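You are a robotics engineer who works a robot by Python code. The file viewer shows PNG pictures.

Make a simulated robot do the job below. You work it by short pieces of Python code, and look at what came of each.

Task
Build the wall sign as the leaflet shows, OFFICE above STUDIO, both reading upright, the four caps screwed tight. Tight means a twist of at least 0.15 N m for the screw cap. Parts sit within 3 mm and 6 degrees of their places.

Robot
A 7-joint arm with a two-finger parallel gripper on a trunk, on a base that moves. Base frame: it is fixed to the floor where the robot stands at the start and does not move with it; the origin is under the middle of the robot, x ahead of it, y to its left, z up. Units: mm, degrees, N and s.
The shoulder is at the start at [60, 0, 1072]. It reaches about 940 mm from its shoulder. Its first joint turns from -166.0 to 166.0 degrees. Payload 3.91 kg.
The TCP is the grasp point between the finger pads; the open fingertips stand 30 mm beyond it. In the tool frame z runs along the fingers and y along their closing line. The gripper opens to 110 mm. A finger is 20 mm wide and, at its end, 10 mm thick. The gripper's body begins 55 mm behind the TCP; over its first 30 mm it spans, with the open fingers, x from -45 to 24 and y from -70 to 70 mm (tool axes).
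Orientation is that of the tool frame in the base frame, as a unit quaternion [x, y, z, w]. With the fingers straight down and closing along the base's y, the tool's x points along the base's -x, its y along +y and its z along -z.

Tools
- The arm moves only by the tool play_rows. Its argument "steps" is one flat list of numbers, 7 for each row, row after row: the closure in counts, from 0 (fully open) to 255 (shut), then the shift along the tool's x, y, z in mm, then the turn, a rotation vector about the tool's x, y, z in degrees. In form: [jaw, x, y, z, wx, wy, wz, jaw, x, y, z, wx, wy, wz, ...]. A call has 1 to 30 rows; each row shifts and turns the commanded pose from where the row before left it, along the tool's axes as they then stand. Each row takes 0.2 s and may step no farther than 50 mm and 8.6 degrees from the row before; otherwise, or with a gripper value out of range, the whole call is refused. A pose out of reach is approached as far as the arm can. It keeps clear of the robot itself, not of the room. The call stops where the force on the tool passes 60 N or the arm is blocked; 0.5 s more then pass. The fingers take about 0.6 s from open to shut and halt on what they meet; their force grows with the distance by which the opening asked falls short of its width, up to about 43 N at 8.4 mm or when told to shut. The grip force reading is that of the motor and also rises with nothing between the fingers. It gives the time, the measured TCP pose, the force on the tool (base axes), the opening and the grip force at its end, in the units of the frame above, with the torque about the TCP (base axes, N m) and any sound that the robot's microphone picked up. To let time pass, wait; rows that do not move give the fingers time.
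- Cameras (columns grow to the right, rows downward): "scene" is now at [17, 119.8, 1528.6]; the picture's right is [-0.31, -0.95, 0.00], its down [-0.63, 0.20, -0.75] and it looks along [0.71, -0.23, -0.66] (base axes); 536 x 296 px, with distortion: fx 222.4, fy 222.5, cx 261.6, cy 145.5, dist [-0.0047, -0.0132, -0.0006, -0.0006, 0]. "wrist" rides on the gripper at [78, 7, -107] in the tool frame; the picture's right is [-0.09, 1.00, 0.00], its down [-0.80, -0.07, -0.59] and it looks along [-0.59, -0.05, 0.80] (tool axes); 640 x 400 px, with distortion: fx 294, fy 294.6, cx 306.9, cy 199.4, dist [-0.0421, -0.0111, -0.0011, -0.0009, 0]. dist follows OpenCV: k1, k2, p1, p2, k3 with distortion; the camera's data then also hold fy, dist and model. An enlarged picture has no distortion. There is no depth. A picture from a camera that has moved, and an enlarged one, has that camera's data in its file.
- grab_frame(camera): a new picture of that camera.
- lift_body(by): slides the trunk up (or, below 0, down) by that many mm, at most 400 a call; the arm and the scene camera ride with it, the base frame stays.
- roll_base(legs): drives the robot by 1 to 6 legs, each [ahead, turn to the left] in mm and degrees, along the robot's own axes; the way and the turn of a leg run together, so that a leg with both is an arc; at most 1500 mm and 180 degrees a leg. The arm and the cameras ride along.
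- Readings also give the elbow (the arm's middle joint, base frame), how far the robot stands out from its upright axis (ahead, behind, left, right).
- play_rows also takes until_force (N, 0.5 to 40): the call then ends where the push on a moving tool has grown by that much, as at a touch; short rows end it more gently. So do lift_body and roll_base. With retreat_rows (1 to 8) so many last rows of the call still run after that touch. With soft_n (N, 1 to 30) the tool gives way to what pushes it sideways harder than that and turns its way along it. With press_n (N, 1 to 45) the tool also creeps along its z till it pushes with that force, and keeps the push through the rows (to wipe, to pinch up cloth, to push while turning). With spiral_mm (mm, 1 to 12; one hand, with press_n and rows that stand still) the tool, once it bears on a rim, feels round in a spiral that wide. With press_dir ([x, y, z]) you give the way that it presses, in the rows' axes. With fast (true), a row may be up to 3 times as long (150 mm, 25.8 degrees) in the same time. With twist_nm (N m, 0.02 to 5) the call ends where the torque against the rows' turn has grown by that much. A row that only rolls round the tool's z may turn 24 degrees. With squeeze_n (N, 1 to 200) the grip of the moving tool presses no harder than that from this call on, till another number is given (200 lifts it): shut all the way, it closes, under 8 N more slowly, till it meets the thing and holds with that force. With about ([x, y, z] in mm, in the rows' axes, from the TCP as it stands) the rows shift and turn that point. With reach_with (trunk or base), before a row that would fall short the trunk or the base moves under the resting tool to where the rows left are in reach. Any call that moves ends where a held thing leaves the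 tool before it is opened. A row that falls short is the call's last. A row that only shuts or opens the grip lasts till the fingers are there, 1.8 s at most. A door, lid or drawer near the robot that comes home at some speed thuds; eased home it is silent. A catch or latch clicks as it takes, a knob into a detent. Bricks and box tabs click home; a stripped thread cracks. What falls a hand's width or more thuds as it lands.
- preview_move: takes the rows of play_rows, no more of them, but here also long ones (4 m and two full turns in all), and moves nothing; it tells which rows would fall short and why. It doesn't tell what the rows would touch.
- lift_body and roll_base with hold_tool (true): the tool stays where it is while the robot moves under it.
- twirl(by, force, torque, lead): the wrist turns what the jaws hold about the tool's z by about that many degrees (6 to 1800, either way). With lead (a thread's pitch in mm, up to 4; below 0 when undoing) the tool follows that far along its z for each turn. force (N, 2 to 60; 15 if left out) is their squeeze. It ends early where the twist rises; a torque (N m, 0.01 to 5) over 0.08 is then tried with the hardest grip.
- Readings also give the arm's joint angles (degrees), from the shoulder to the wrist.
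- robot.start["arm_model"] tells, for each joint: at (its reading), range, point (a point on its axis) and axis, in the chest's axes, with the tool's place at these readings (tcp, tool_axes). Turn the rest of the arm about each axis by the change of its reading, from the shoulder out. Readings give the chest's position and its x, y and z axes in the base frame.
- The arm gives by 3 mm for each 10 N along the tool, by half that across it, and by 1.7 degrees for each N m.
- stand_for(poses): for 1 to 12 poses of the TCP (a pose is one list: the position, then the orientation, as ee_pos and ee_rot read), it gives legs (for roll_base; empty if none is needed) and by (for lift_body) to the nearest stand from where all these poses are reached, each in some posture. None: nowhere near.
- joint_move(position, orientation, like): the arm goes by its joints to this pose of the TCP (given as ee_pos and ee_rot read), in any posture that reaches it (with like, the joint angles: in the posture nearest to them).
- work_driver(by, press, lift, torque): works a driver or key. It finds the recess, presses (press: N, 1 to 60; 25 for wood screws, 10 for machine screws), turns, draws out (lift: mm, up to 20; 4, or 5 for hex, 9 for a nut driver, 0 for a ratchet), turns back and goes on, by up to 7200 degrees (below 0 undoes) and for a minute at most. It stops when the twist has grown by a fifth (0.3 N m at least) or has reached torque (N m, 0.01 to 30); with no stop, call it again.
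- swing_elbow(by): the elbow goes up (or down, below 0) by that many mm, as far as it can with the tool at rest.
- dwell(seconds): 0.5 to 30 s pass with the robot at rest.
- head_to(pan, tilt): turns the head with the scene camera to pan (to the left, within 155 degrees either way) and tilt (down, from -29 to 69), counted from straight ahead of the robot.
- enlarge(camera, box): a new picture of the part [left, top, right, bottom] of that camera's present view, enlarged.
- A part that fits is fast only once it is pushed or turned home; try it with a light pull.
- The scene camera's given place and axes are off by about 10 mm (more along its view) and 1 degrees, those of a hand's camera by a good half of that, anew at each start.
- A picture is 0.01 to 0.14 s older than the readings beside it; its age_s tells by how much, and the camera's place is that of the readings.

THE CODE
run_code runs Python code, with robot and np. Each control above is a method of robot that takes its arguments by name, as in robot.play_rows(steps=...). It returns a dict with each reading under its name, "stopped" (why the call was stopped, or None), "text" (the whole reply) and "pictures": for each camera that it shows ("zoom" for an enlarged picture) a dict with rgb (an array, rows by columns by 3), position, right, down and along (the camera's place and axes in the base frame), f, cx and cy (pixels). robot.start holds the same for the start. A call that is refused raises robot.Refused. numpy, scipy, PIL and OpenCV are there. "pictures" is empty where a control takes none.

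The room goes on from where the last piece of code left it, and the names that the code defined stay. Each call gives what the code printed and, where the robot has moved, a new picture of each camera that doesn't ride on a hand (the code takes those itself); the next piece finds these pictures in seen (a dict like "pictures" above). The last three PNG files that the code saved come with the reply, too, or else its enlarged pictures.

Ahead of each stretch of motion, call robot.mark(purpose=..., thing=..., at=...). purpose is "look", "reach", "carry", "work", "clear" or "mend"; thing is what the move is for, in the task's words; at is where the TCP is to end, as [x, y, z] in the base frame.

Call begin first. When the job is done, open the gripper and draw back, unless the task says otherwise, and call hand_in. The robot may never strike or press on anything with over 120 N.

Request:
begin()

```text
The code runs in /workdir/runs/start0.
clock: 0.0
ee_pos: [409.1, -35.8, 1215.9]
ee_rot: [0.0, 1.0, 0.0, 0.0]
wrist_force: [-0.3, -0.8, -0.4]
ft_torque: [0.01, -0.02, 0.04]
finger_gap: 110.0
gripper_force: 0.1
joint angles: [16.5, -5.6, 9.9, 106.9, 1.0, 78.5, -6.8]
elbow: [61.4, 7.9, 1453.9]
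trunk travel left (down, up): [-517.0, 93.0]
robot x, y, heading: [1.9, -0.9, -0.1]
stands out: [455.0, 250.0, 258.0, 258.0]
chest position: [0.2, -0.5, 1072.2]
chest axes: [[1.0, 0.0, 0.0], [0.0, 1.0, -0.0001], [0.0, 0.0001, 1.0]]
head pan, tilt: [-17.9, 41.4]
at 0 s; pictures: scene
```

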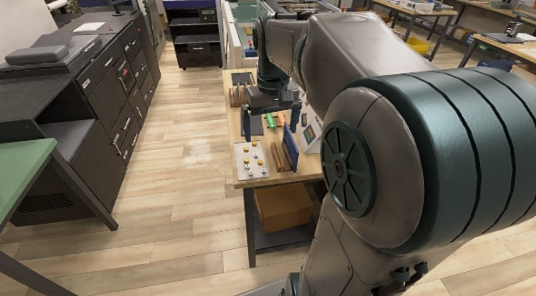

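```python
from PIL import Image
import cv2, json
print(robot.start.keys())
print(robot.start["arm_model"])
def save(p,name,scale=1):
    im=Image.fromarray(p['rgb'])
    if scale!=1: im=im.resize((int(im.width*scale),int(im.height*scale)),Image.LANCZOS)
    im.save(name)
r=robot.grab_frame(camera='wrist'); w0=r['pictures']['wrist']; save(w0,'w0.png',2)
print({k:v for k,v in w0.items() if k!='rgb'})
r=robot.enlarge(camera='scene',box=[215,95,335,195]); z0=r['pictures']['zoom']; save(z0,'z0.png')
print({k:v for k,v in z0.items() if k!='rgb'}, z0['rgb'].shape)
print(r['text'])
```

```text
dict_keys(['stopped', 'text', 'clock', 'ee_pos', 'ee_rot', 'wrist_force', 'ft_torque', 'finger_gap', 'gripper_force', 'joint angles', 'elbow', 'trunk travel left (down, up)', 'robot x, y, heading', 'stands out', 'chest position', 'chest axes', 'head pan, tilt', 'pictures', 'arm_model'])
{'at': [16.52, -5.55, 9.94, 106.93, 0.97, 78.53, -6.78], 'range': [[-164.0, 164.0], [-84.0, 118.0], [-147.0, 147.0], [2.0, 147.0], [-164.0, 164.0], [-115.0, 115.0], [-172.0, 172.0]], 'point': [[60.0, -0.1, -159.9], [60.0, -0.1, 0.1], [49.4, 3.1, 113.5], [62.1, 6.1, 381.9], [178.6, -7.2, 396.7], [410.2, -34.9, 349.4], [410.2, -34.9, 279.4]], 'axis': [[0.0, 0.0001, -1.0], [0.2844, 0.9587, 0.0001], [-0.0928, 0.0275, 0.9953], [0.1154, 0.9932, -0.0166], [0.9731, -0.1164, -0.1987], [0.1188, 0.9929, 0.0], [0.0002, 0.0, -1.0]], 'slides': [False, False, False, False, False, False, False], 'tcp': [410.3, -34.9, 144.4], 'tool_axes': [[-1.0, 0.0007, -0.0002], [0.0007, 1.0, 0.0], [0.0002, 0.0, -1.0]]}
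{'position': array([ 333.8,  -27.4, 1322.8]), 'right': array([ 0.0877,  0.9962, -0.    ]), 'down': array([ 0.8   , -0.0704,  0.5958]), 'along': array([ 0.5935, -0.0523, -0.8031]), 'f': 294.0, 'cx': 306.9, 'cy': 199.4, 'fy': 294.6, 'dist': array([-0.0421, -0.0111, -0.0011, -0.0009,  0.    ]), 'model': 'radial', 'age_s': 0.124}
{'position': array([  17. ,  119.8, 1528.6]), 'right': array([-3.081e-01, -9.514e-01,  1.000e-04]), 'down': array([-0.6297,  0.2039, -0.7497]), 'along': array([ 0.7132, -0.231 , -0.6618]), 'f': 652.2, 'cx': 228.4, 'cy': 148.1, 'age_s': 0.096} (294, 536, 3)
2.93 times; it has an f, cx and cy of its own
at 0 s; pictures: w0.png, z0.png
```

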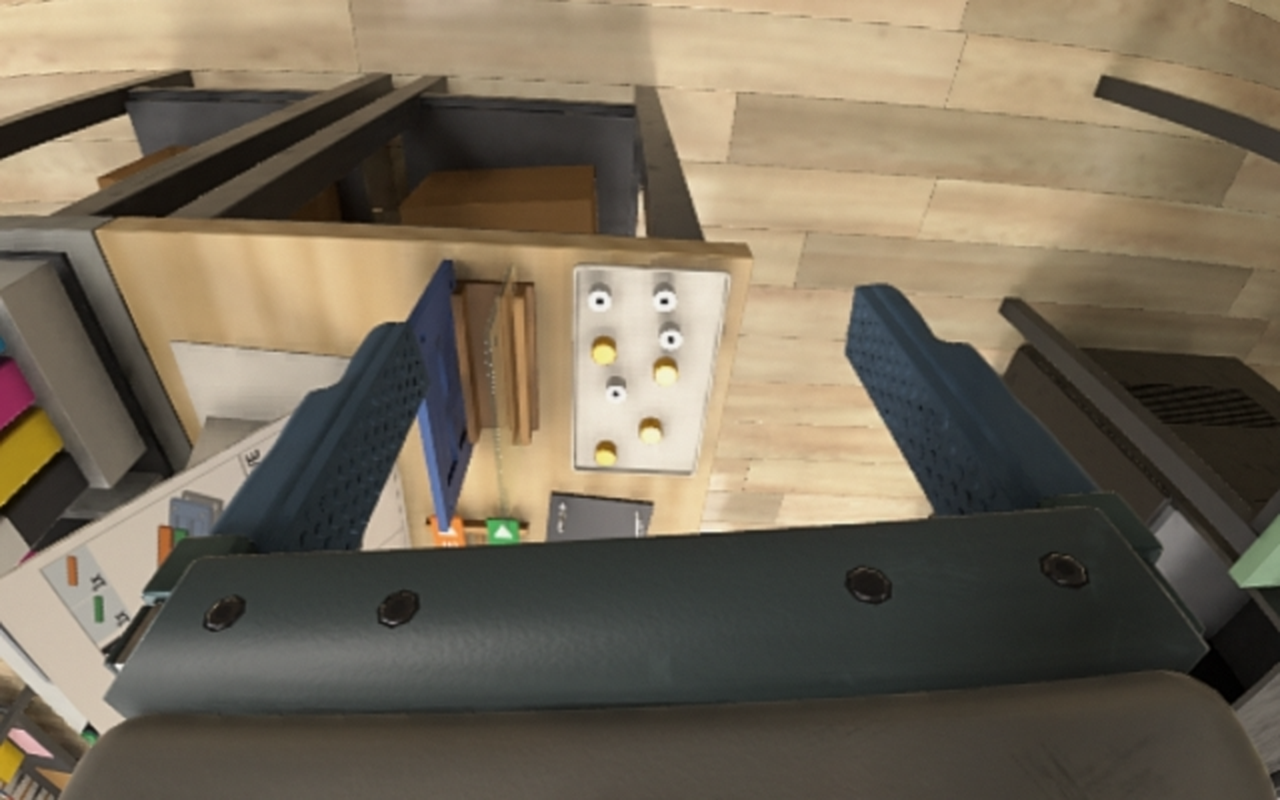

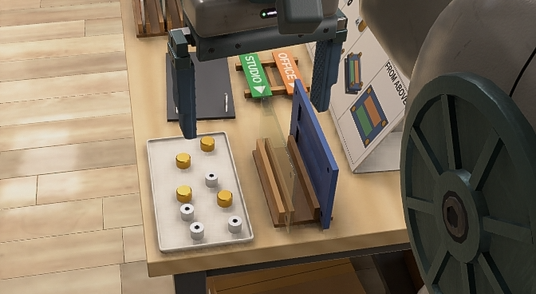

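```python
def zoom(cam,box,name,scale=2):
    r=robot.enlarge(camera=cam,box=box); p=r['pictures']['zoom']; save(p,name,scale); return p
za=zoom('scene',[228,135,308,185],'za.png')
zb=zoom('scene',[228,95,308,145],'zb.png')
zc=zoom('scene',[275,100,355,160],'zc.png')
```

```text
at 0 s; pictures: za.png, zb.png, zc.png
```

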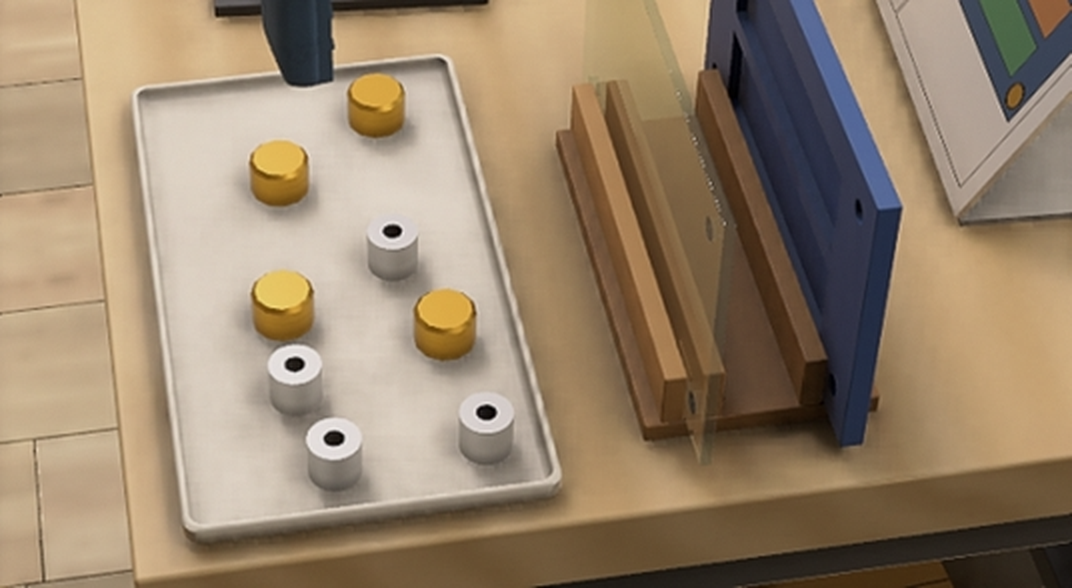

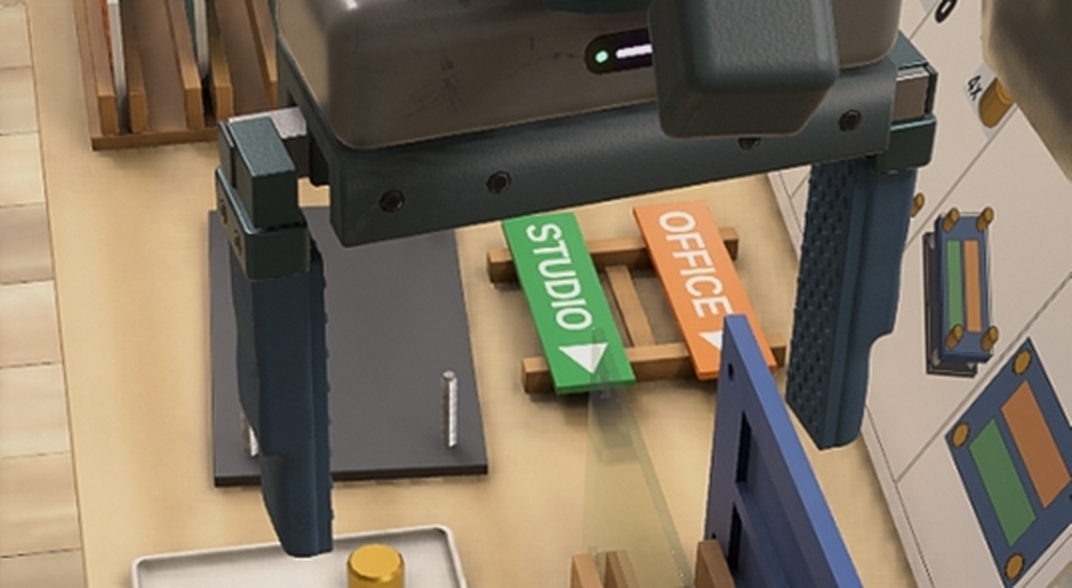

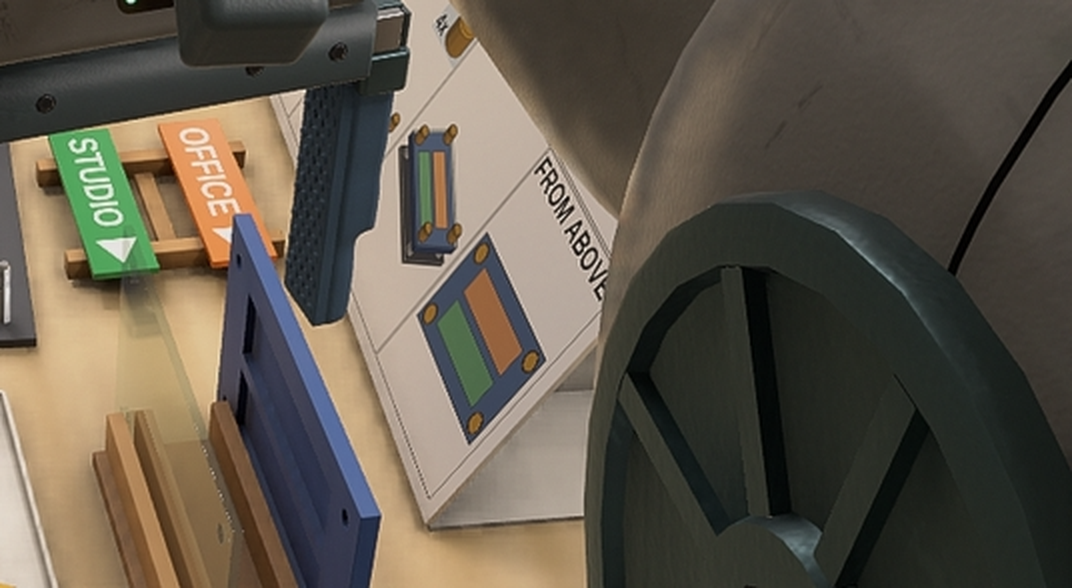

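```python
from scipy.spatial.transform import Rotation as Rot
def ray(p,u,v):
    fx=p['f']; fy=p.get('fy',fx)
    if 'dist' in p and p['dist'] is not None:
        K=np.array([[fx,0,p['cx']],[0,fy,p['cy']],[0,0,1.]])
        x,y=cv2.undistortPoints(np.array([[[u,v]]],float),K,np.array(p['dist'],float))[0,0]
    else:
        x=(u-p['cx'])/fx; y=(v-p['cy'])/fy
    d=x*np.array(p['right'])+y*np.array(p['down'])+np.array(p['along'])
    return np.array(p['position'],float), d/np.linalg.norm(d)
def onz(p,u,v,z):
    o,d=ray(p,u,v); return o+d*(z-o[2])/d[2]
def proj(p,X):
    X=np.atleast_2d(np.array(X,float))-p['position']
    c=np.stack([X@p['right'],X@p['down'],X@p['along']],1)
    fx=p['f']; fy=p.get('fy',fx)
    K=np.array([[fx,0,p['cx']],[0,fy,p['cy']],[0,0,1.]])
    d=np.array(p.get('dist',np.zeros(5)),float)
    return cv2.projectPoints(c,np.zeros(3),np.zeros(3),K,d)[0][:,0]
def tri(obs):
    A=np.zeros((3,3));b=np.zeros(3);rs=[]
    for p,u,v in obs:
        o,d=ray(p,u,v);M=np.eye(3)-np.outer(d,d);A+=M;b+=M@o;rs.append((o,M))
    X=np.linalg.solve(A,b)
    return X,[round(float(np.linalg.norm(M@(X-o))),1) for o,M in rs]
def S(u,v,s=2): return ((u+.5)/s-.5,(v+.5)/s-.5)
np.set_printoptions(precision=2,suppress=True,linewidth=150)
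for a,b in [((334,438),(664,301)),((486,412),(599,301)),((295,364),(671,340)),((392,231),(615,393)),((375,90),(605,457)),((135,585),(752,257))]:
    print(tri([(za,*S(*a)),(w0,*S(*b))]))
s0=robot.grab_frame(camera='scene')['pictures']['scene']; save(s0,'s0.png',2.5)
zd=zoom('scene',[205,50,295,110],'zd.png')
ze=zoom('wrist',[0,180,220,380],'ze.png')
```

```text
(array([538.79,  -8.22, 926.8 ]), [0.1, 0.1])
(array([535.29, -56.44, 925.74]), [0.2, 0.2])
(array([571.95,  -4.48, 927.84]), [0.5, 0.5])
(array([619.89, -51.71, 927.44]), [0.4, 0.4])
(array([690.64, -66.9 , 927.11]), [0.6, 0.6])
(array([518.43,  60.2 , 906.34]), [0.0, 0.0])
at 0 s; pictures: s0.png, zd.png, ze.png
```

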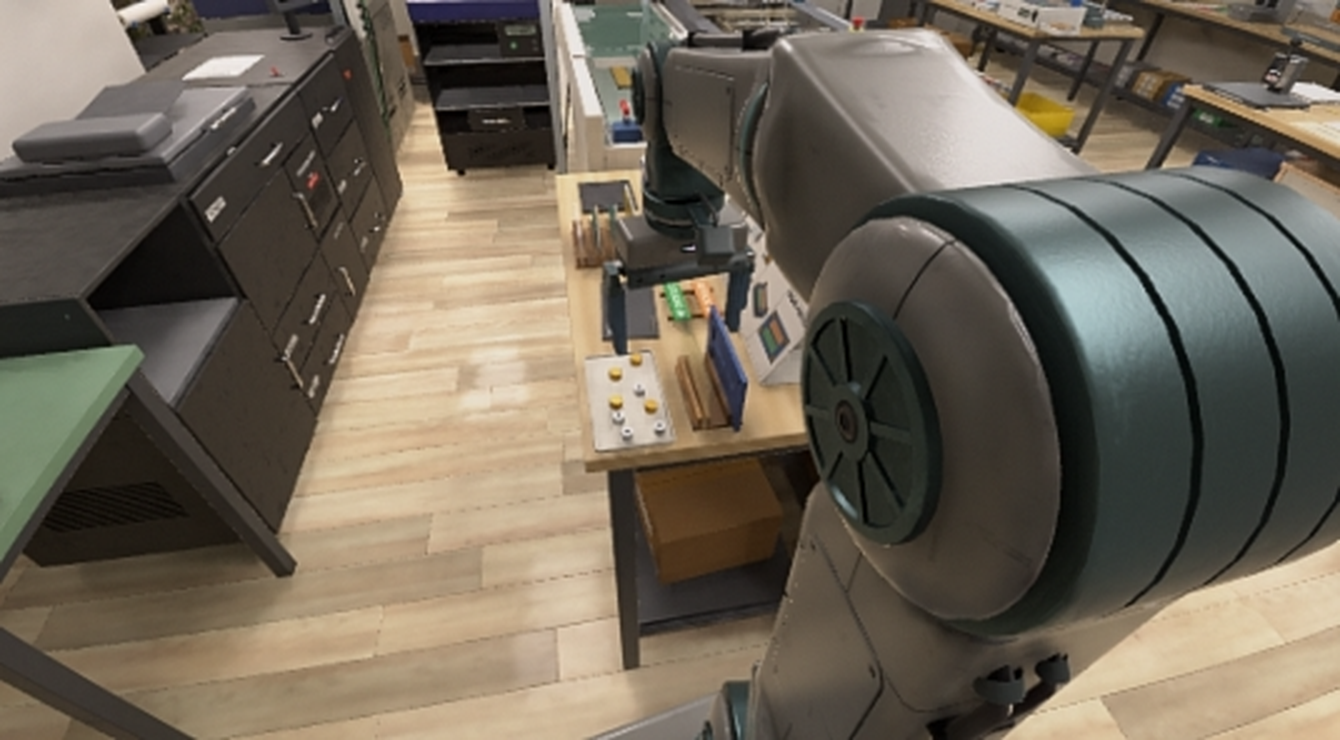

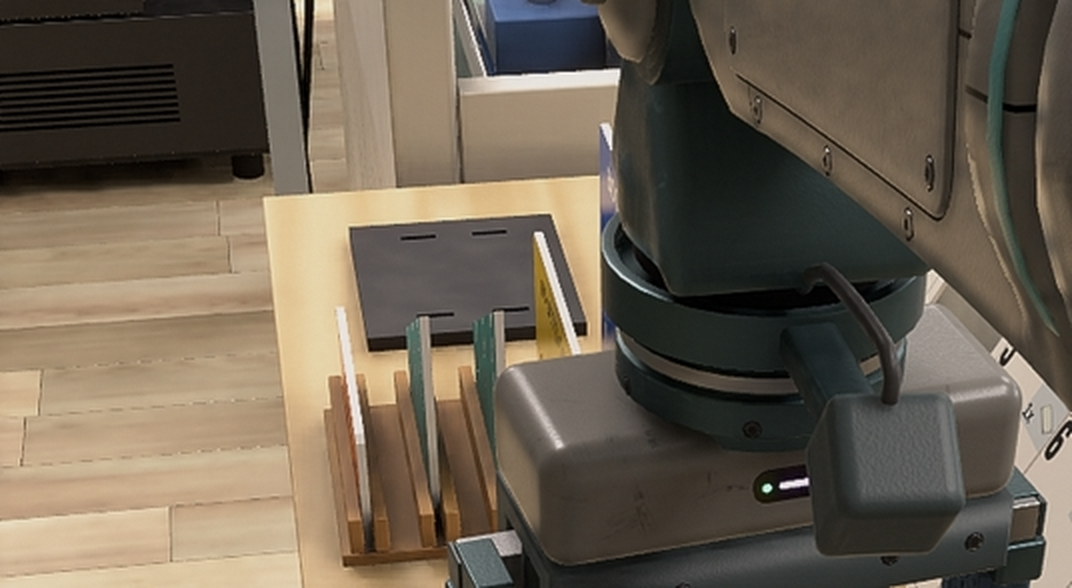

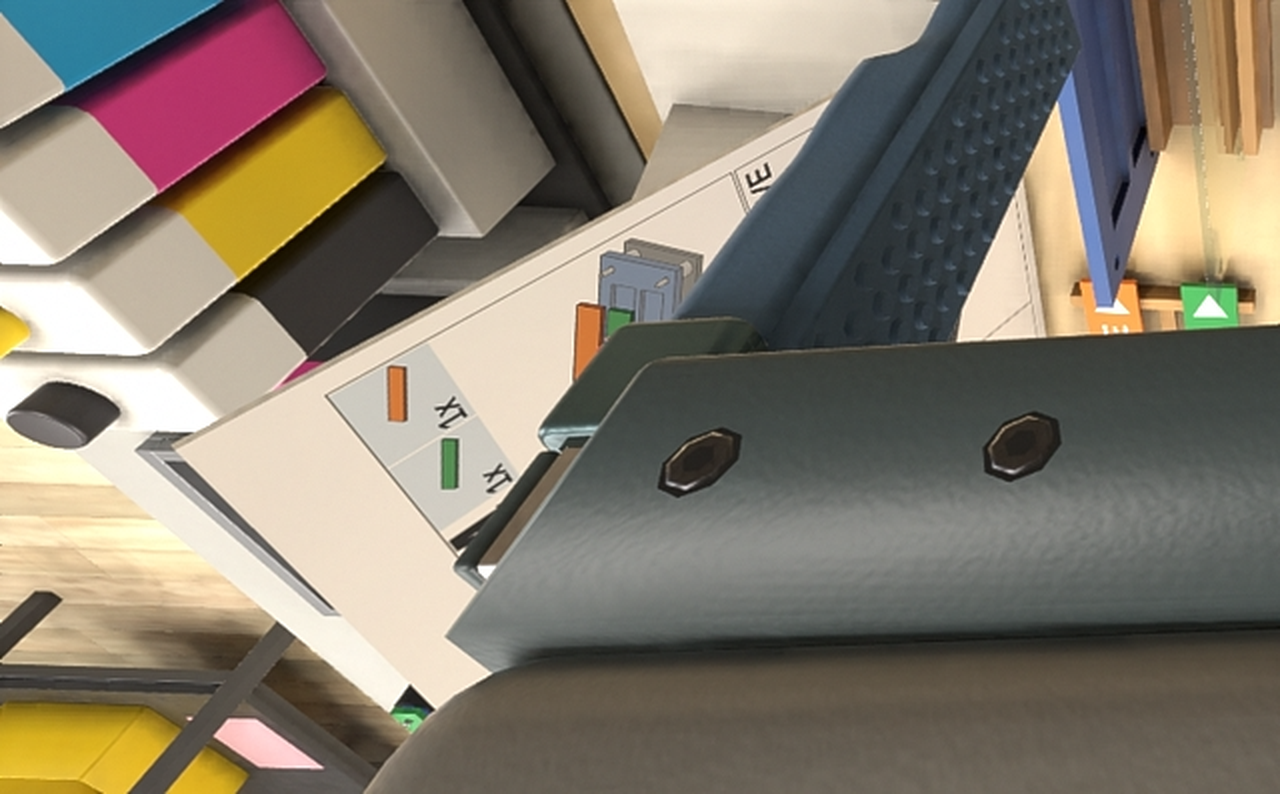

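```python
ZT=906
print('table corners',onz(za,*S(135,585),ZT),onz(zd,*S(264,197),ZT),onz(za,*S(1070,455),ZT), onz(w0,*S(97,230),ZT))
print('base plate',[onz(zb,*S(*a),ZT+6) for a in [(215,478),(487,465),(209,211)]])
print('stud',onz(zb,*S(451,446),ZT+6))
print('strips',[onz(zb,*S(*a),ZT+22) for a in [(556,388),(634,379),(502,217),(573,212),(700,374),(634,207),(706,202)]])
print('rack',[onz(za,*S(*a),ZT) for a in [(645,440),(878,408),(556,140)]])
print('blue',tri([(za,*S(890,209)),(w0,*S(408,325))]),tri([(zb,*S(736,316)),(w0,*S(443,528))]))
print('leaflet',onz(za,*S(960,222),ZT))
for n,a in dict(tableleg=(630,668),greenleg=(287,575),cab1=(280,530),cab2=(400,195),cab0=(30,565),shelf=(460,175)).items():
    print(n,onz(s0,*S(*a,2.5),0))
for z in (700,750,900):print('green corner',onz(s0,*S(140,346,2.5),z),onz(s0,*S(0,550,2.5),z))
```

```text
table corners [518.71  60.17 906.  ] [1516.04  -80.8   906.  ] [ 478.53 -231.28  906.  ] [ 449.33 -430.58  906.  ]
base plate [array([771.8 , -27.76, 912.  ]), array([ 747.76, -127.41,  912.  ]), array([949.29, -69.09, 912.  ])]
stud [ 762.98 -118.01  912.  ]
strips [array([ 765.28, -160.85,  928.  ]), array([ 761.47, -191.19,  928.  ]), array([ 883.23, -178.87,  928.  ]), array([ 877.69, -208.2 ,  928.  ]), array([ 756.66, -216.45,  928.  ]), array([ 873.41, -233.71,  928.  ]), array([ 867.68, -263.73,  928.  ])]
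rack [array([ 525.62, -106.17,  906.  ]), array([ 515.36, -182.14,  906.  ]), array([ 668.71, -126.96,  906.  ])]
blue (array([ 493.25, -163.18, 1019.22]), [0.6, 0.6]) (array([ 665.22, -186.99, 1023.43]), [0.6, 0.6])
leaflet [ 585.65 -245.56  906.  ]
tableleg [561.69   9.98   0.  ]
greenleg [1110.6   894.15    0.  ]
cab1 [1281.41  938.78    0.  ]
cab2 [3710.76  625.5     0.  ]
cab0 [1372.33 1664.96    0.  ]
shelf [3914.38  243.78    0.  ]
green corner [1347.62  970.9   700.  ] [ 799.08 1024.37  700.  ]
green corner [1267.32  919.54  750.  ] [751.89 969.79 750.  ]
green corner [1026.45  765.47  900.  ] [610.31 806.03 900.  ]
at 0 s; pictures: none, as the robot has not moved
```

```python
for a in [(0,295),(72,295),(0,255),(150,295),(260,295)]:
    print(a,onz(s0,*a,0),onz(s0,*a,800))
def path(legs,x=0,y=0,h=0):
    P=[(x,y,h)]
    for L,T in legs:
        for i in range(40):
            h+=T/80; x+=L/40*np.cos(np.radians(h)); y+=L/40*np.sin(np.radians(h)); h+=T/80; P.append((x,y,h))
    return np.array(P)
legs=[[0,70],[1010,-78],[0,-90]]
P=path(legs); print(P[-1], np.min(np.hypot(P[:,0]-519,P[:,1]-60)))
im=cv2.resize(s0['rgb'],None,fx=2.5,fy=2.5)
for x,y,h in P[40:81:8]:
    c=np.array([[x+260*np.cos(t),y+260*np.sin(t),0] for t in np.linspace(0,6.283,40)])
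    cv2.polylines(im,[(proj(s0,c)*2.5).astype(np.int32)],True,(255,0,0),1)
Image.fromarray(im).save('path.png')
```

```text
(0, 295) [ 838.54 1537.08    0.  ] [408.58 795.34 800.  ]
(72, 295) [ 726.82 1081.04    0.  ] [355.33 577.97 800.  ]
(0, 255) [1132.82 1649.89    0.  ] [548.85 849.11 800.  ]
(150, 295) [593.19 628.21   0.  ] [291.64 362.13 800.  ]
(260, 295) [395.86   6.61   0.  ] [197.58  65.85 800.  ]
[800.46 480.96 -98.  ] 381.1427259975581
at 0 s; pictures: path.png
```

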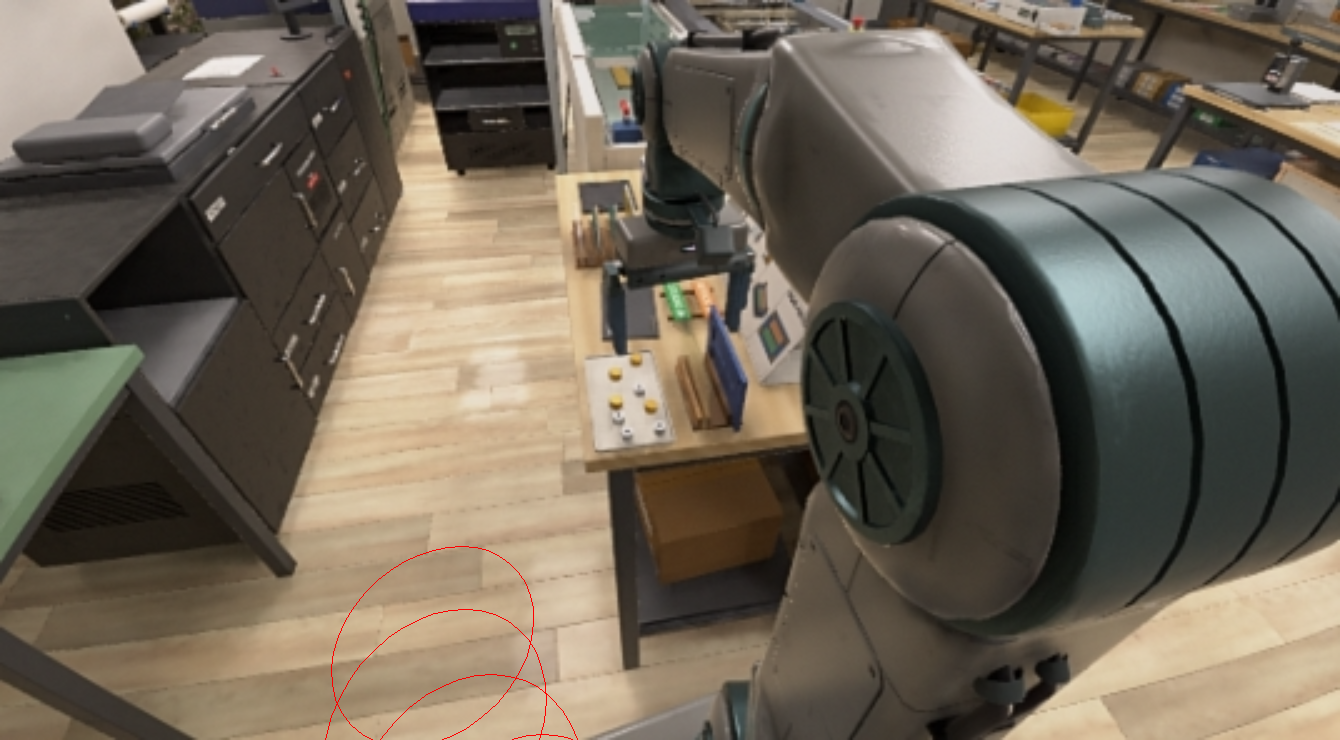

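```python
robot.mark(purpose='reach',thing='the wall sign parts, from the front of the table',at=[708,81,1216])
r=robot.roll_base(legs=[[0,70]]); print(r['text'])
w1=robot.grab_frame(camera='wrist')['pictures']['wrist']; save(w1,'w1.png',1.5)
```

```text
clock: 3.3
ee_pos: [174.5, 373.1, 1215.5]
ee_rot: [-0.572, 0.82, 0.0, -0.001]
wrist_force: [-0.1, -0.3, 0.5]
ft_torque: [-0.01, -0.03, 0.01]
finger_gap: 110.0
gripper_force: 0.1
joint angles: [16.5, -5.5, 10.0, 107.0, 0.9, 78.5, -6.7]
elbow: [15.5, 62.8, 1453.8]
trunk travel left (down, up): [-517.0, 93.0]
robot x, y, heading: [2.6, 0.5, 69.8]
stands out: [456.0, 252.0, 258.0, 258.0]
chest position: [0.1, -0.5, 1072.2]
chest axes: [[0.3452, 0.9385, 0.0], [-0.9385, 0.3452, -0.0001], [-0.0001, 0.0001, 1.0]]
head pan, tilt: [-17.9, 41.4]
at 3 s; pictures: scene, w1.png
```

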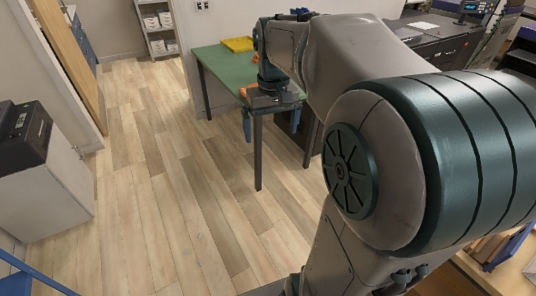

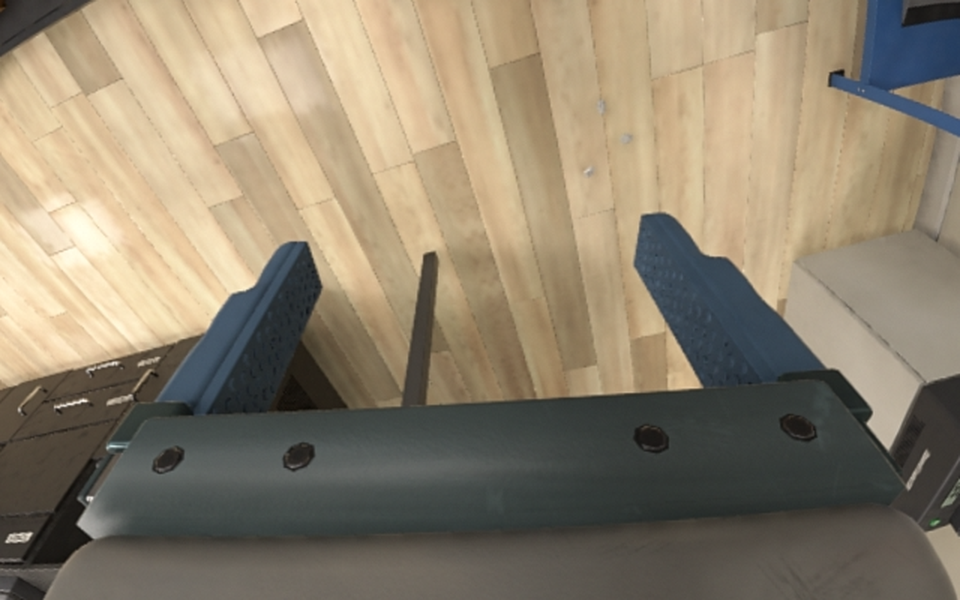

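```python
from scipy.optimize import least_squares
AM=robot.start['arm_model']; AT=np.array(AM['at']); RG=np.array(AM['range']); PT=np.array(AM['point']); AX=np.array(AM['axis']); AX/=np.linalg.norm(AX,axis=1)[:,None]
def fk(q):
    R=np.eye(3); t=np.zeros(3); pts=[]
    for i in range(7):
        pts.append(R@PT[i]+t)
        Ri=Rot.from_rotvec(AX[i]*np.radians(q[i]-AT[i])).as_matrix()
        t=R@(PT[i]-Ri@PT[i])+t; R=R@Ri
    return R@np.array(AM['tcp'])+t, R@np.array(AM['tool_axes']).T, np.array(pts)
def ik(P,R,stand,q0,zc=1072):
    Rz=Rot.from_euler('z',stand[2],degrees=True).as_matrix()
    Pc=Rz.T@(np.array(P)-[stand[0],stand[1],zc]); Rc=Rz.T@R
    def f(q):
        p,r,_=fk(q); return np.r_[p-Pc,200*Rot.from_matrix(r.T@Rc).as_rotvec(),0.01*(q-q0)]
    s=least_squares(f,np.clip(q0,RG[:,0]+1,RG[:,1]-1),bounds=(RG[:,0],RG[:,1]))
    return s.x,np.linalg.norm(s.fun[:6])
print('green leg',onz(seen['scene'],258,190,0),onz(w1,*S(430,254,1.5),0))
th=np.radians(-8.05); U=np.array([np.cos(th),np.sin(th),0]); N=np.array([-np.sin(th),np.cos(th),0]); Z=np.array([0,0,1.]); C0=np.array([519,60,0.])
def T(u,n,z): return C0+u*U+n*N+z*Z
def Rxz(x,z):
    z=np.array(z,float);z/=np.linalg.norm(z);x=np.array(x,float);x-=z*(x@z);x/=np.linalg.norm(x);return np.stack([x,np.cross(z,x),z],1)
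for nn in (450,500):
  st=list(T(230,nn,0)[:2])+[-98]; print(st)
  for name,P_,R_ in [('tray',T(30,-65,950),Rxz(N,-Z)),('stud far',T(430,-140,960),Rxz(N,-Z)),('strip',T(335,-255,950),Rxz(U,-Z)),('strip2',T(335,-255,950),Rxz(-U,-Z)),('blue',T(90,-225,1030),Rxz(U,-Z)),('blue up',T(90,-225,1100),Rxz(U,-Z)),('place',T(350,-45,935),Rxz(U,-N)),('place2',T(350,-45,935),Rxz(-U,-N)),('placeback',T(350,10,935),Rxz(U,-N))]:
    print(name,*ik(P_,R_,st,AT))
```

```text
green leg [587.02 989.85   0.  ] [569.04 962.79   0.  ]
[np.float64(809.7503841541883), np.float64(473.357247564612), -98]
tray [ 27.98  30.73   5.42 105.23  -3.98  44.22 -20.41] 0.001370791522377107
stud far [-15.67  38.49   7.28  88.99  -5.68  52.88  24.86] 0.0021371874631062457
strip [-15.    52.53 -11.32  64.18   9.96  64.18  93.73] 0.005074435422346195
strip2 [  1.85  53.77  21.84  64.19 -19.29  65.37 -70.17] 0.004150024134265662
blue [  6.92  44.01 -10.93  66.72   8.05  69.98  72.45] 0.0040644292403650166
blue up [ 8.17 41.69 -9.31 59.13  6.27 79.62 73.76] 0.004867803768119458
place [   7.3    59.85   33.29  144.92   10.68 -115.     65.78] 0.011035643765718682
place2 [ -10.85   52.85   15.98  144.92 -158.45  110.05   84.19] 0.008883754652643292
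placeback [-69.56  64.28 -29.3  147.    52.12 -87.45 127.3 ] 22.517998652132302
[np.float64(816.7522451427403), np.float64(522.8645595770511), -98]
tray [ 25.62  36.26   5.53  94.98  -4.34  48.97 -18.26] 0.0010422367380421057
stud far [-15.11  45.04   6.44  76.45  -5.33  58.81  22.49] 0.0023378645613677815
strip [-11.25  63.07  -7.72  42.5    7.12  74.75  95.9 ] 0.009111105649378264
strip2 [ -2.49  63.73  17.49  42.52 -16.18  75.41 -75.34] 0.009231029397042049
blue [ 8.66 53.99 -8.26 47.43  6.79 78.94 75.2 ] 0.007235687787819109
blue up [10.14 54.16 -5.81 35.46  4.69 90.52 76.55] 0.012188835618762526
place [  10.1    58.55   33.76  137.87    8.39 -105.74   63.68] 0.009255085315364238
place2 [  -6.76   51.99   16.61  137.87 -162.85  102.11   80.1 ] 0.008626231728286887
placeback [   2.69   57.84   29.24  145.58   14.02 -115.     70.95] 0.012521348430351818
at 3 s; pictures: none, as the robot has not moved
```

```python
print(path([[974,-70.8],[0,-97]],2.6,.5,69.8)[-1])
robot.mark(purpose='reach',thing='the wall sign parts, from the front of the table',at=[663,116,1216])
r=robot.roll_base(legs=[[974,-70.8],[0,-97]]); print(r['text'])
w2=robot.grab_frame(camera='wrist')['pictures']['wrist']; save(w2,'w2.png',2)
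```

```text
[756.13 516.45 -98.  ]
clock: 12.6
ee_pos: [662.2, 111.5, 1216.6]
ee_rot: [0.762, 0.648, 0.001, 0.0]
wrist_force: [-0.1, 0.1, 0.6]
ft_torque: [-0.03, -0.02, 0.01]
finger_gap: 110.0
gripper_force: 0.0
joint angles: [16.5, -5.5, 9.9, 107.0, 1.0, 78.4, -6.7]
elbow: [758.8, 447.7, 1453.7]
trunk travel left (down, up): [-517.0, 93.0]
robot x, y, heading: [758.8, 513.5, -99.0]
stands out: [455.0, 257.0, 258.0, 258.0]
chest position: [762.3, 511.9, 1073.2]
chest axes: [[-0.159, -0.9873, 0.0002], [0.9873, -0.159, -0.0001], [0.0002, 0.0002, 1.0]]
head pan, tilt: [-17.9, 41.4]
cut short: leg 1
at 13 s; pictures: scene, w2.png
```

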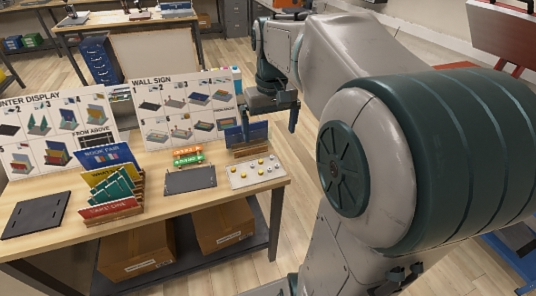

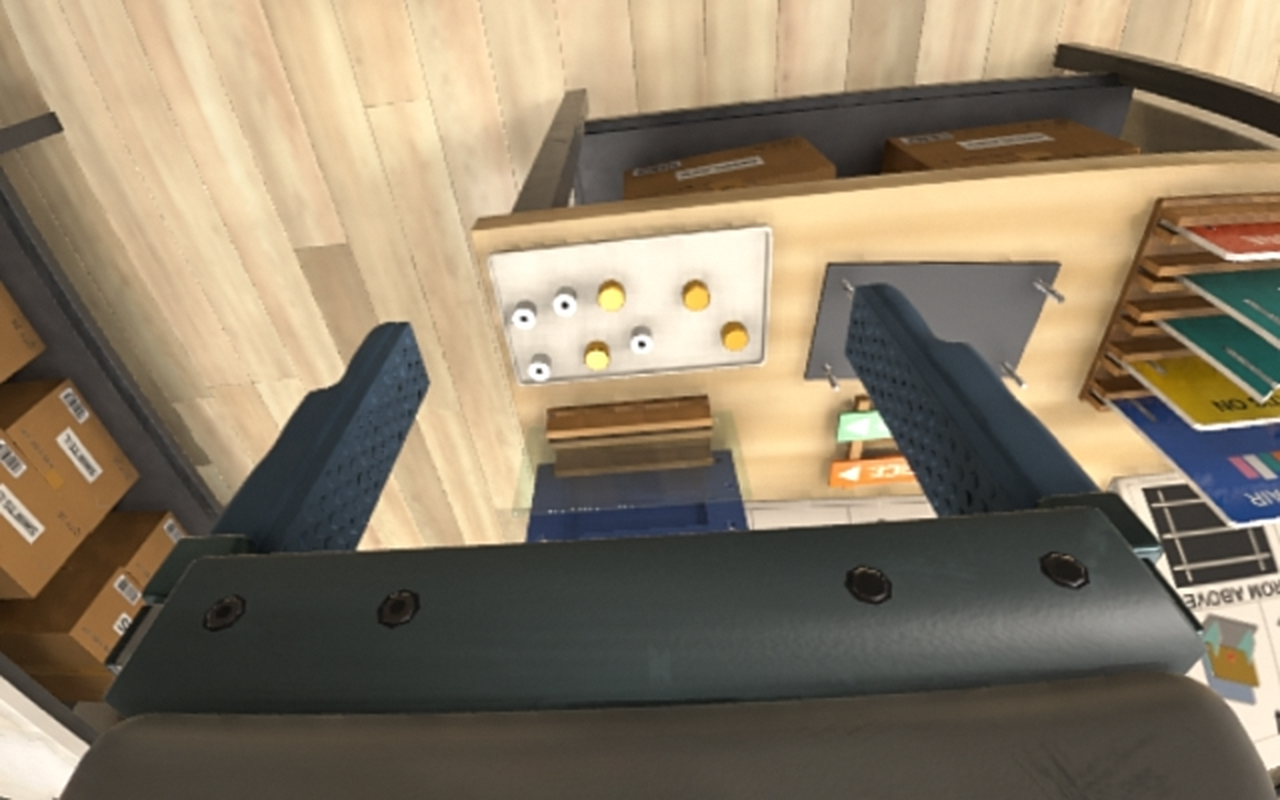

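```python
l0=zoom('scene',[122,65,262,155],'l0.png',2.5)
l1=zoom('scene',[128,80,188,116],'l1.png',2.5)
l2=zoom('scene',[180,72,240,110],'l2.png',2.5)
```

```text
at 13 s; pictures: l0.png, l1.png, l2.png
```

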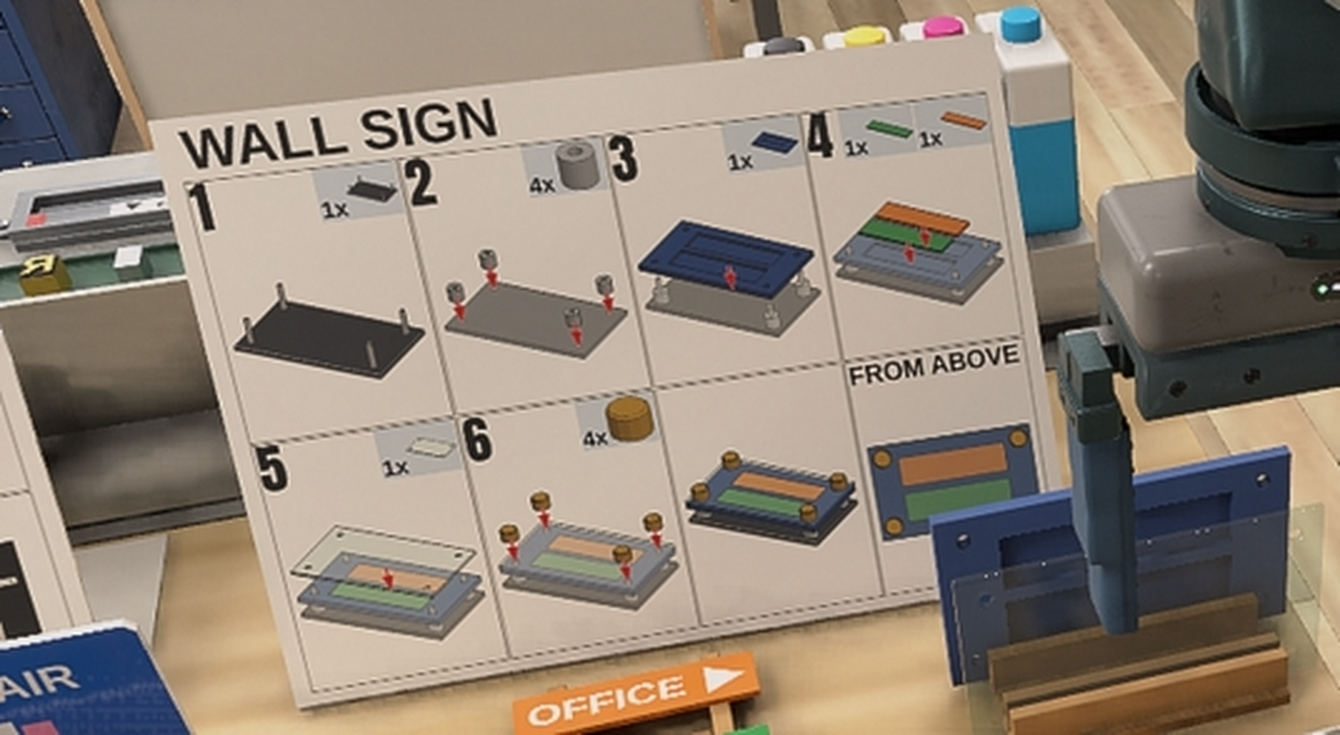

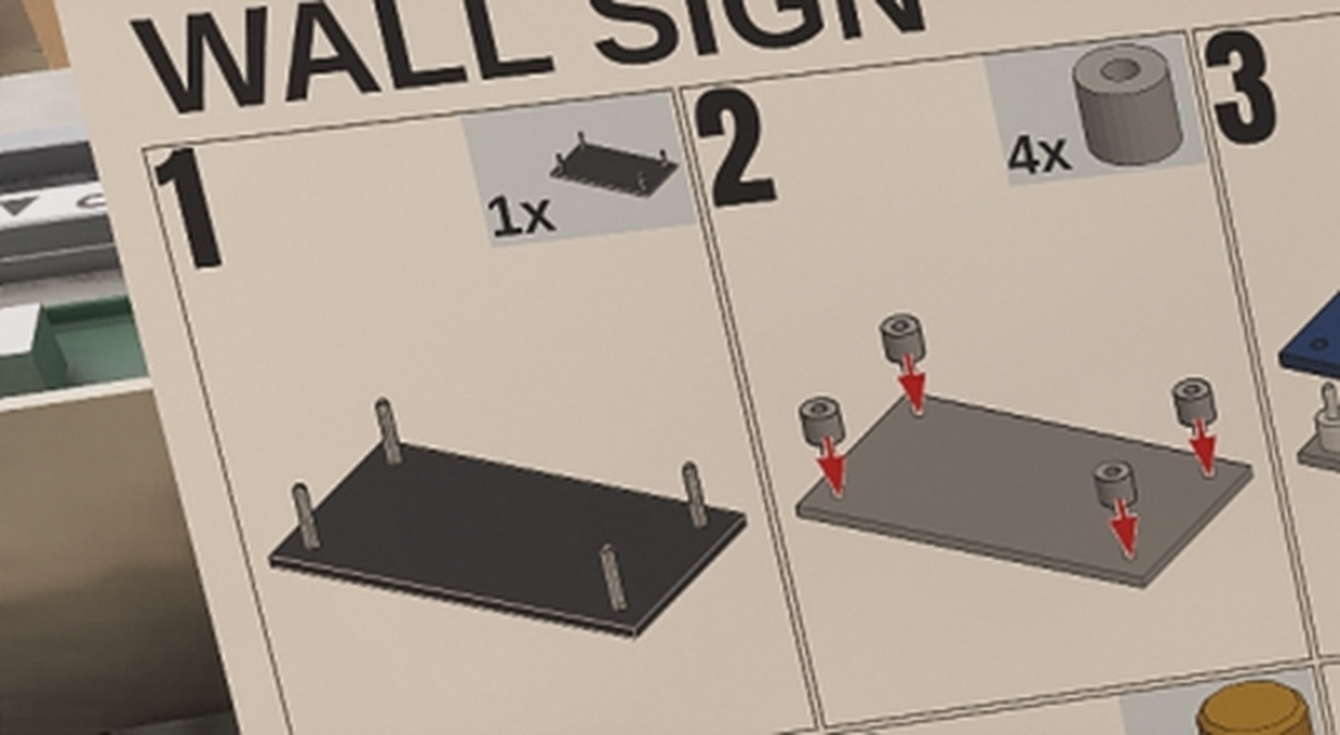

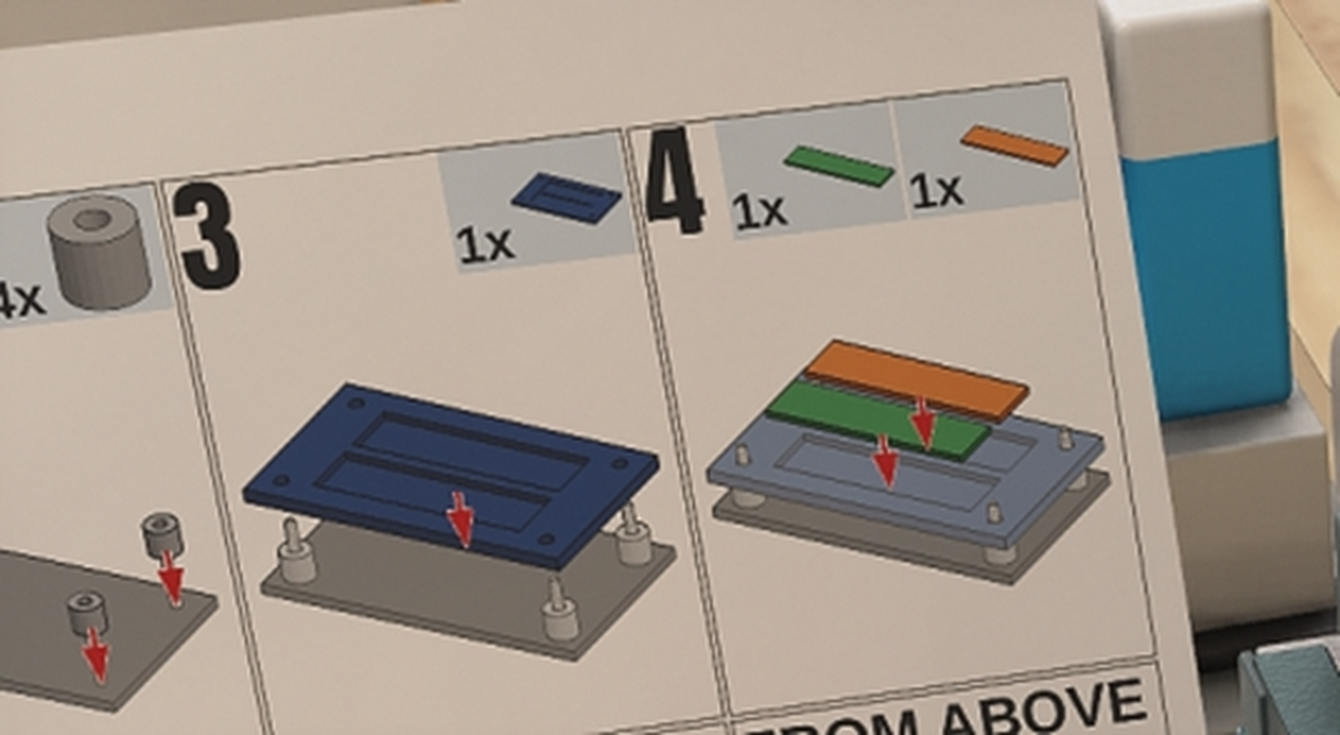

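```python
l3=zoom('scene',[135,112,195,150],'l3.png',2.5)
l4=zoom('scene',[185,105,245,143],'l4.png',2.5)
l5=zoom('scene',[215,115,280,160],'l5.png',2.5)
```

```text
at 13 s; pictures: l3.png, l4.png, l5.png
```

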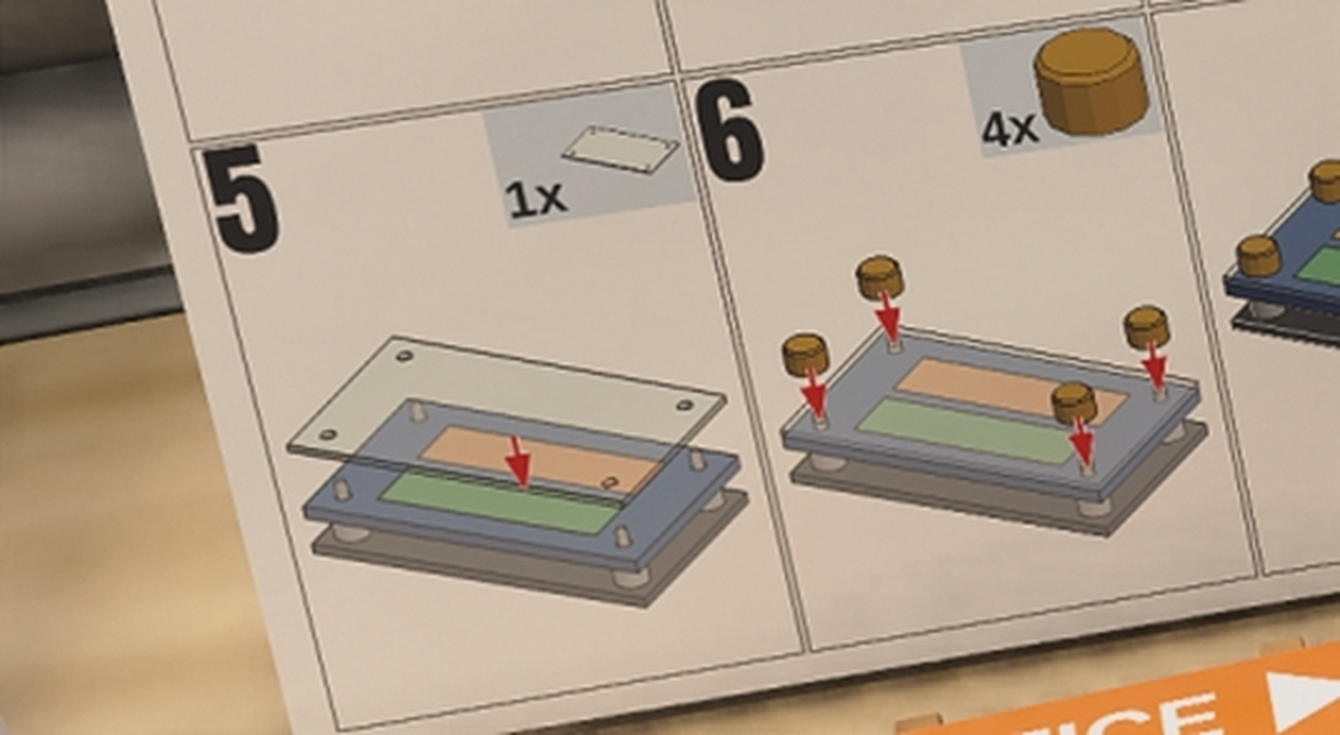

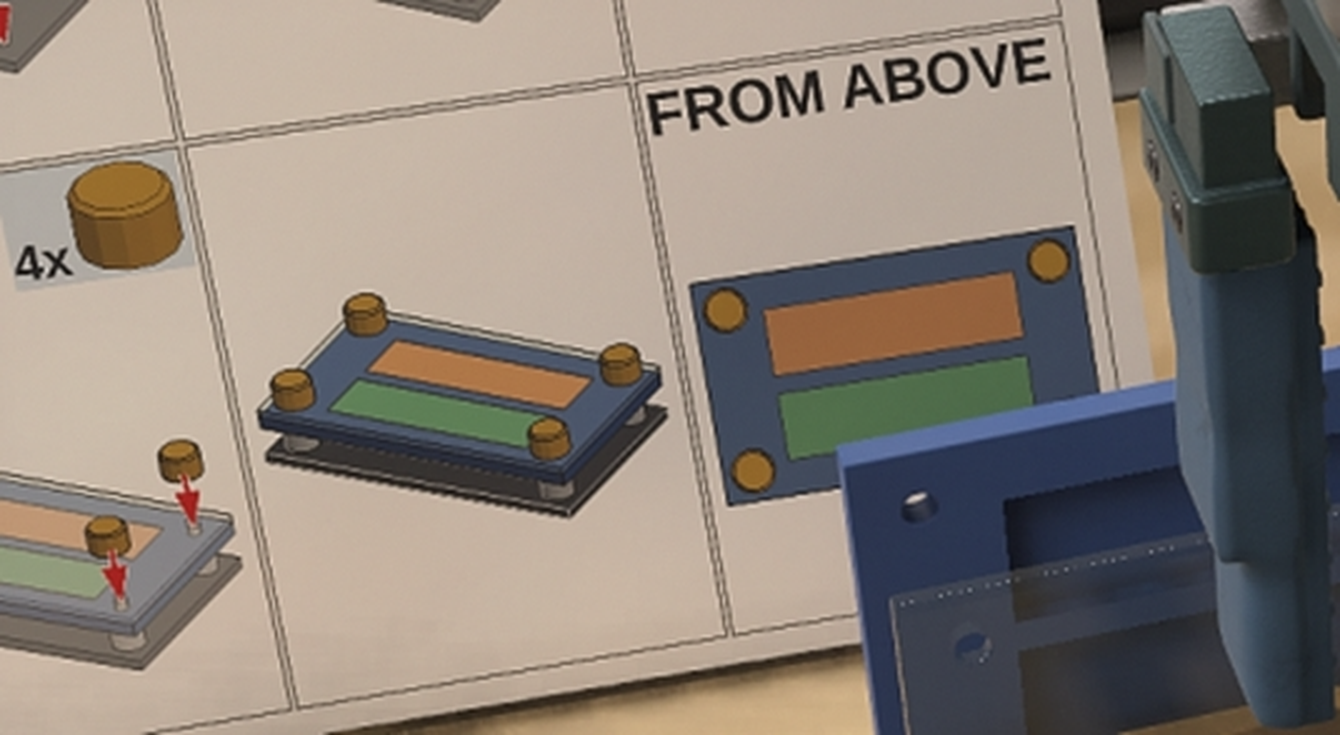

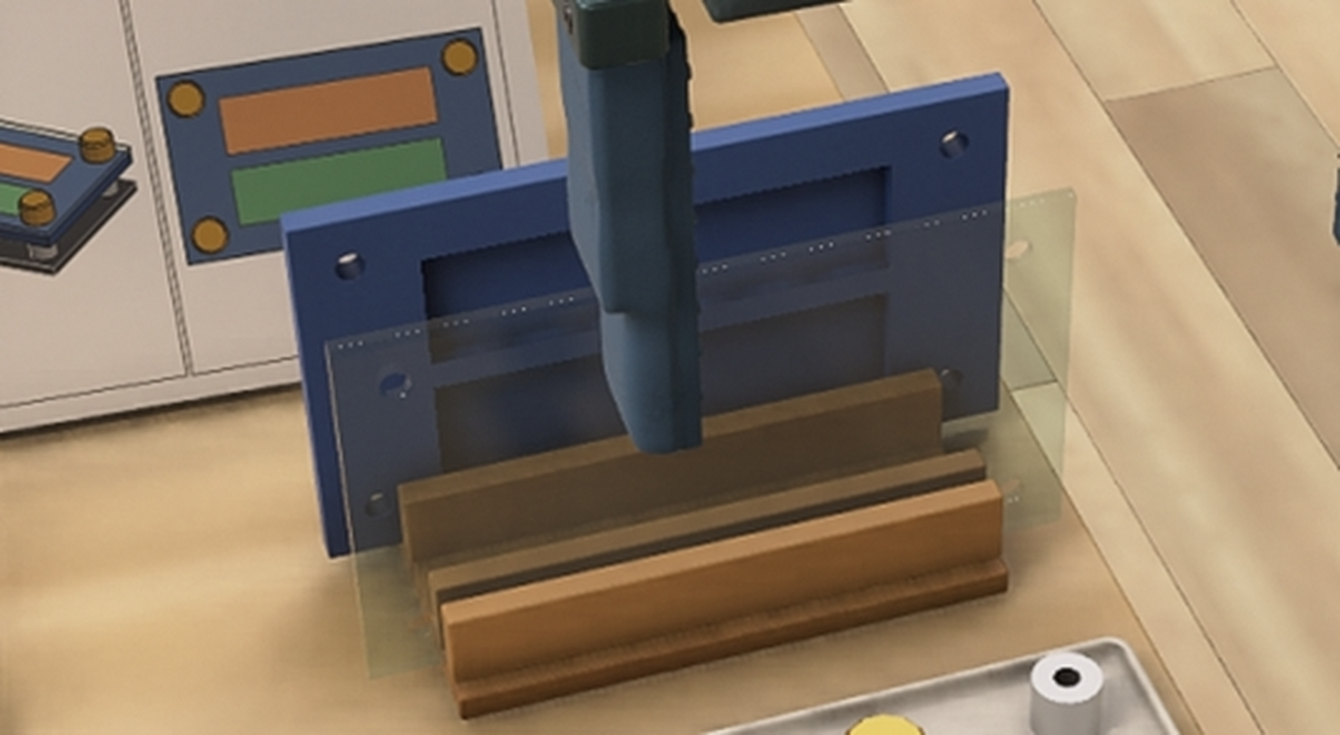

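```python
R2=r
sa=zoom('scene',[155,158,227,200],'sa.png',2.5)
sb=zoom('scene',[220,150,292,192],'sb.png',2.5)
sc=zoom('scene',[160,135,220,175],'sc.png',2.5)
for p in (sa,sb,sc): print({k:v for k,v in p.items() if k!='rgb'},p['rgb'].shape)
```

```text
{'position': array([ 877.2,  477.1, 1528.9]), 'right': array([-0.89,  0.46,  0.  ]), 'down': array([ 0.3 ,  0.59, -0.75]), 'along': array([-0.34, -0.67, -0.66]), 'f': 1547.5, 'cx': 760.0, 'cy': -86.8, 'age_s': 0.1} (294, 536, 3)
{'position': array([ 877.2,  477.1, 1528.9]), 'right': array([-0.89,  0.46,  0.  ]), 'down': array([ 0.3 ,  0.59, -0.75]), 'along': array([-0.34, -0.67, -0.66]), 'f': 1550.9, 'cx': 306.9, 'cy': -31.1, 'age_s': 0.1} (294, 536, 3)
{'position': array([ 877.2,  477.1, 1528.9]), 'right': array([-0.89,  0.46,  0.  ]), 'down': array([ 0.3 ,  0.59, -0.75]), 'along': array([-0.34, -0.67, -0.66]), 'f': 1631.9, 'cx': 793.6, 'cy': 76.6, 'age_s': 0.1} (294, 536, 3)
at 13 s; pictures: sa.png, sb.png, sc.png
```

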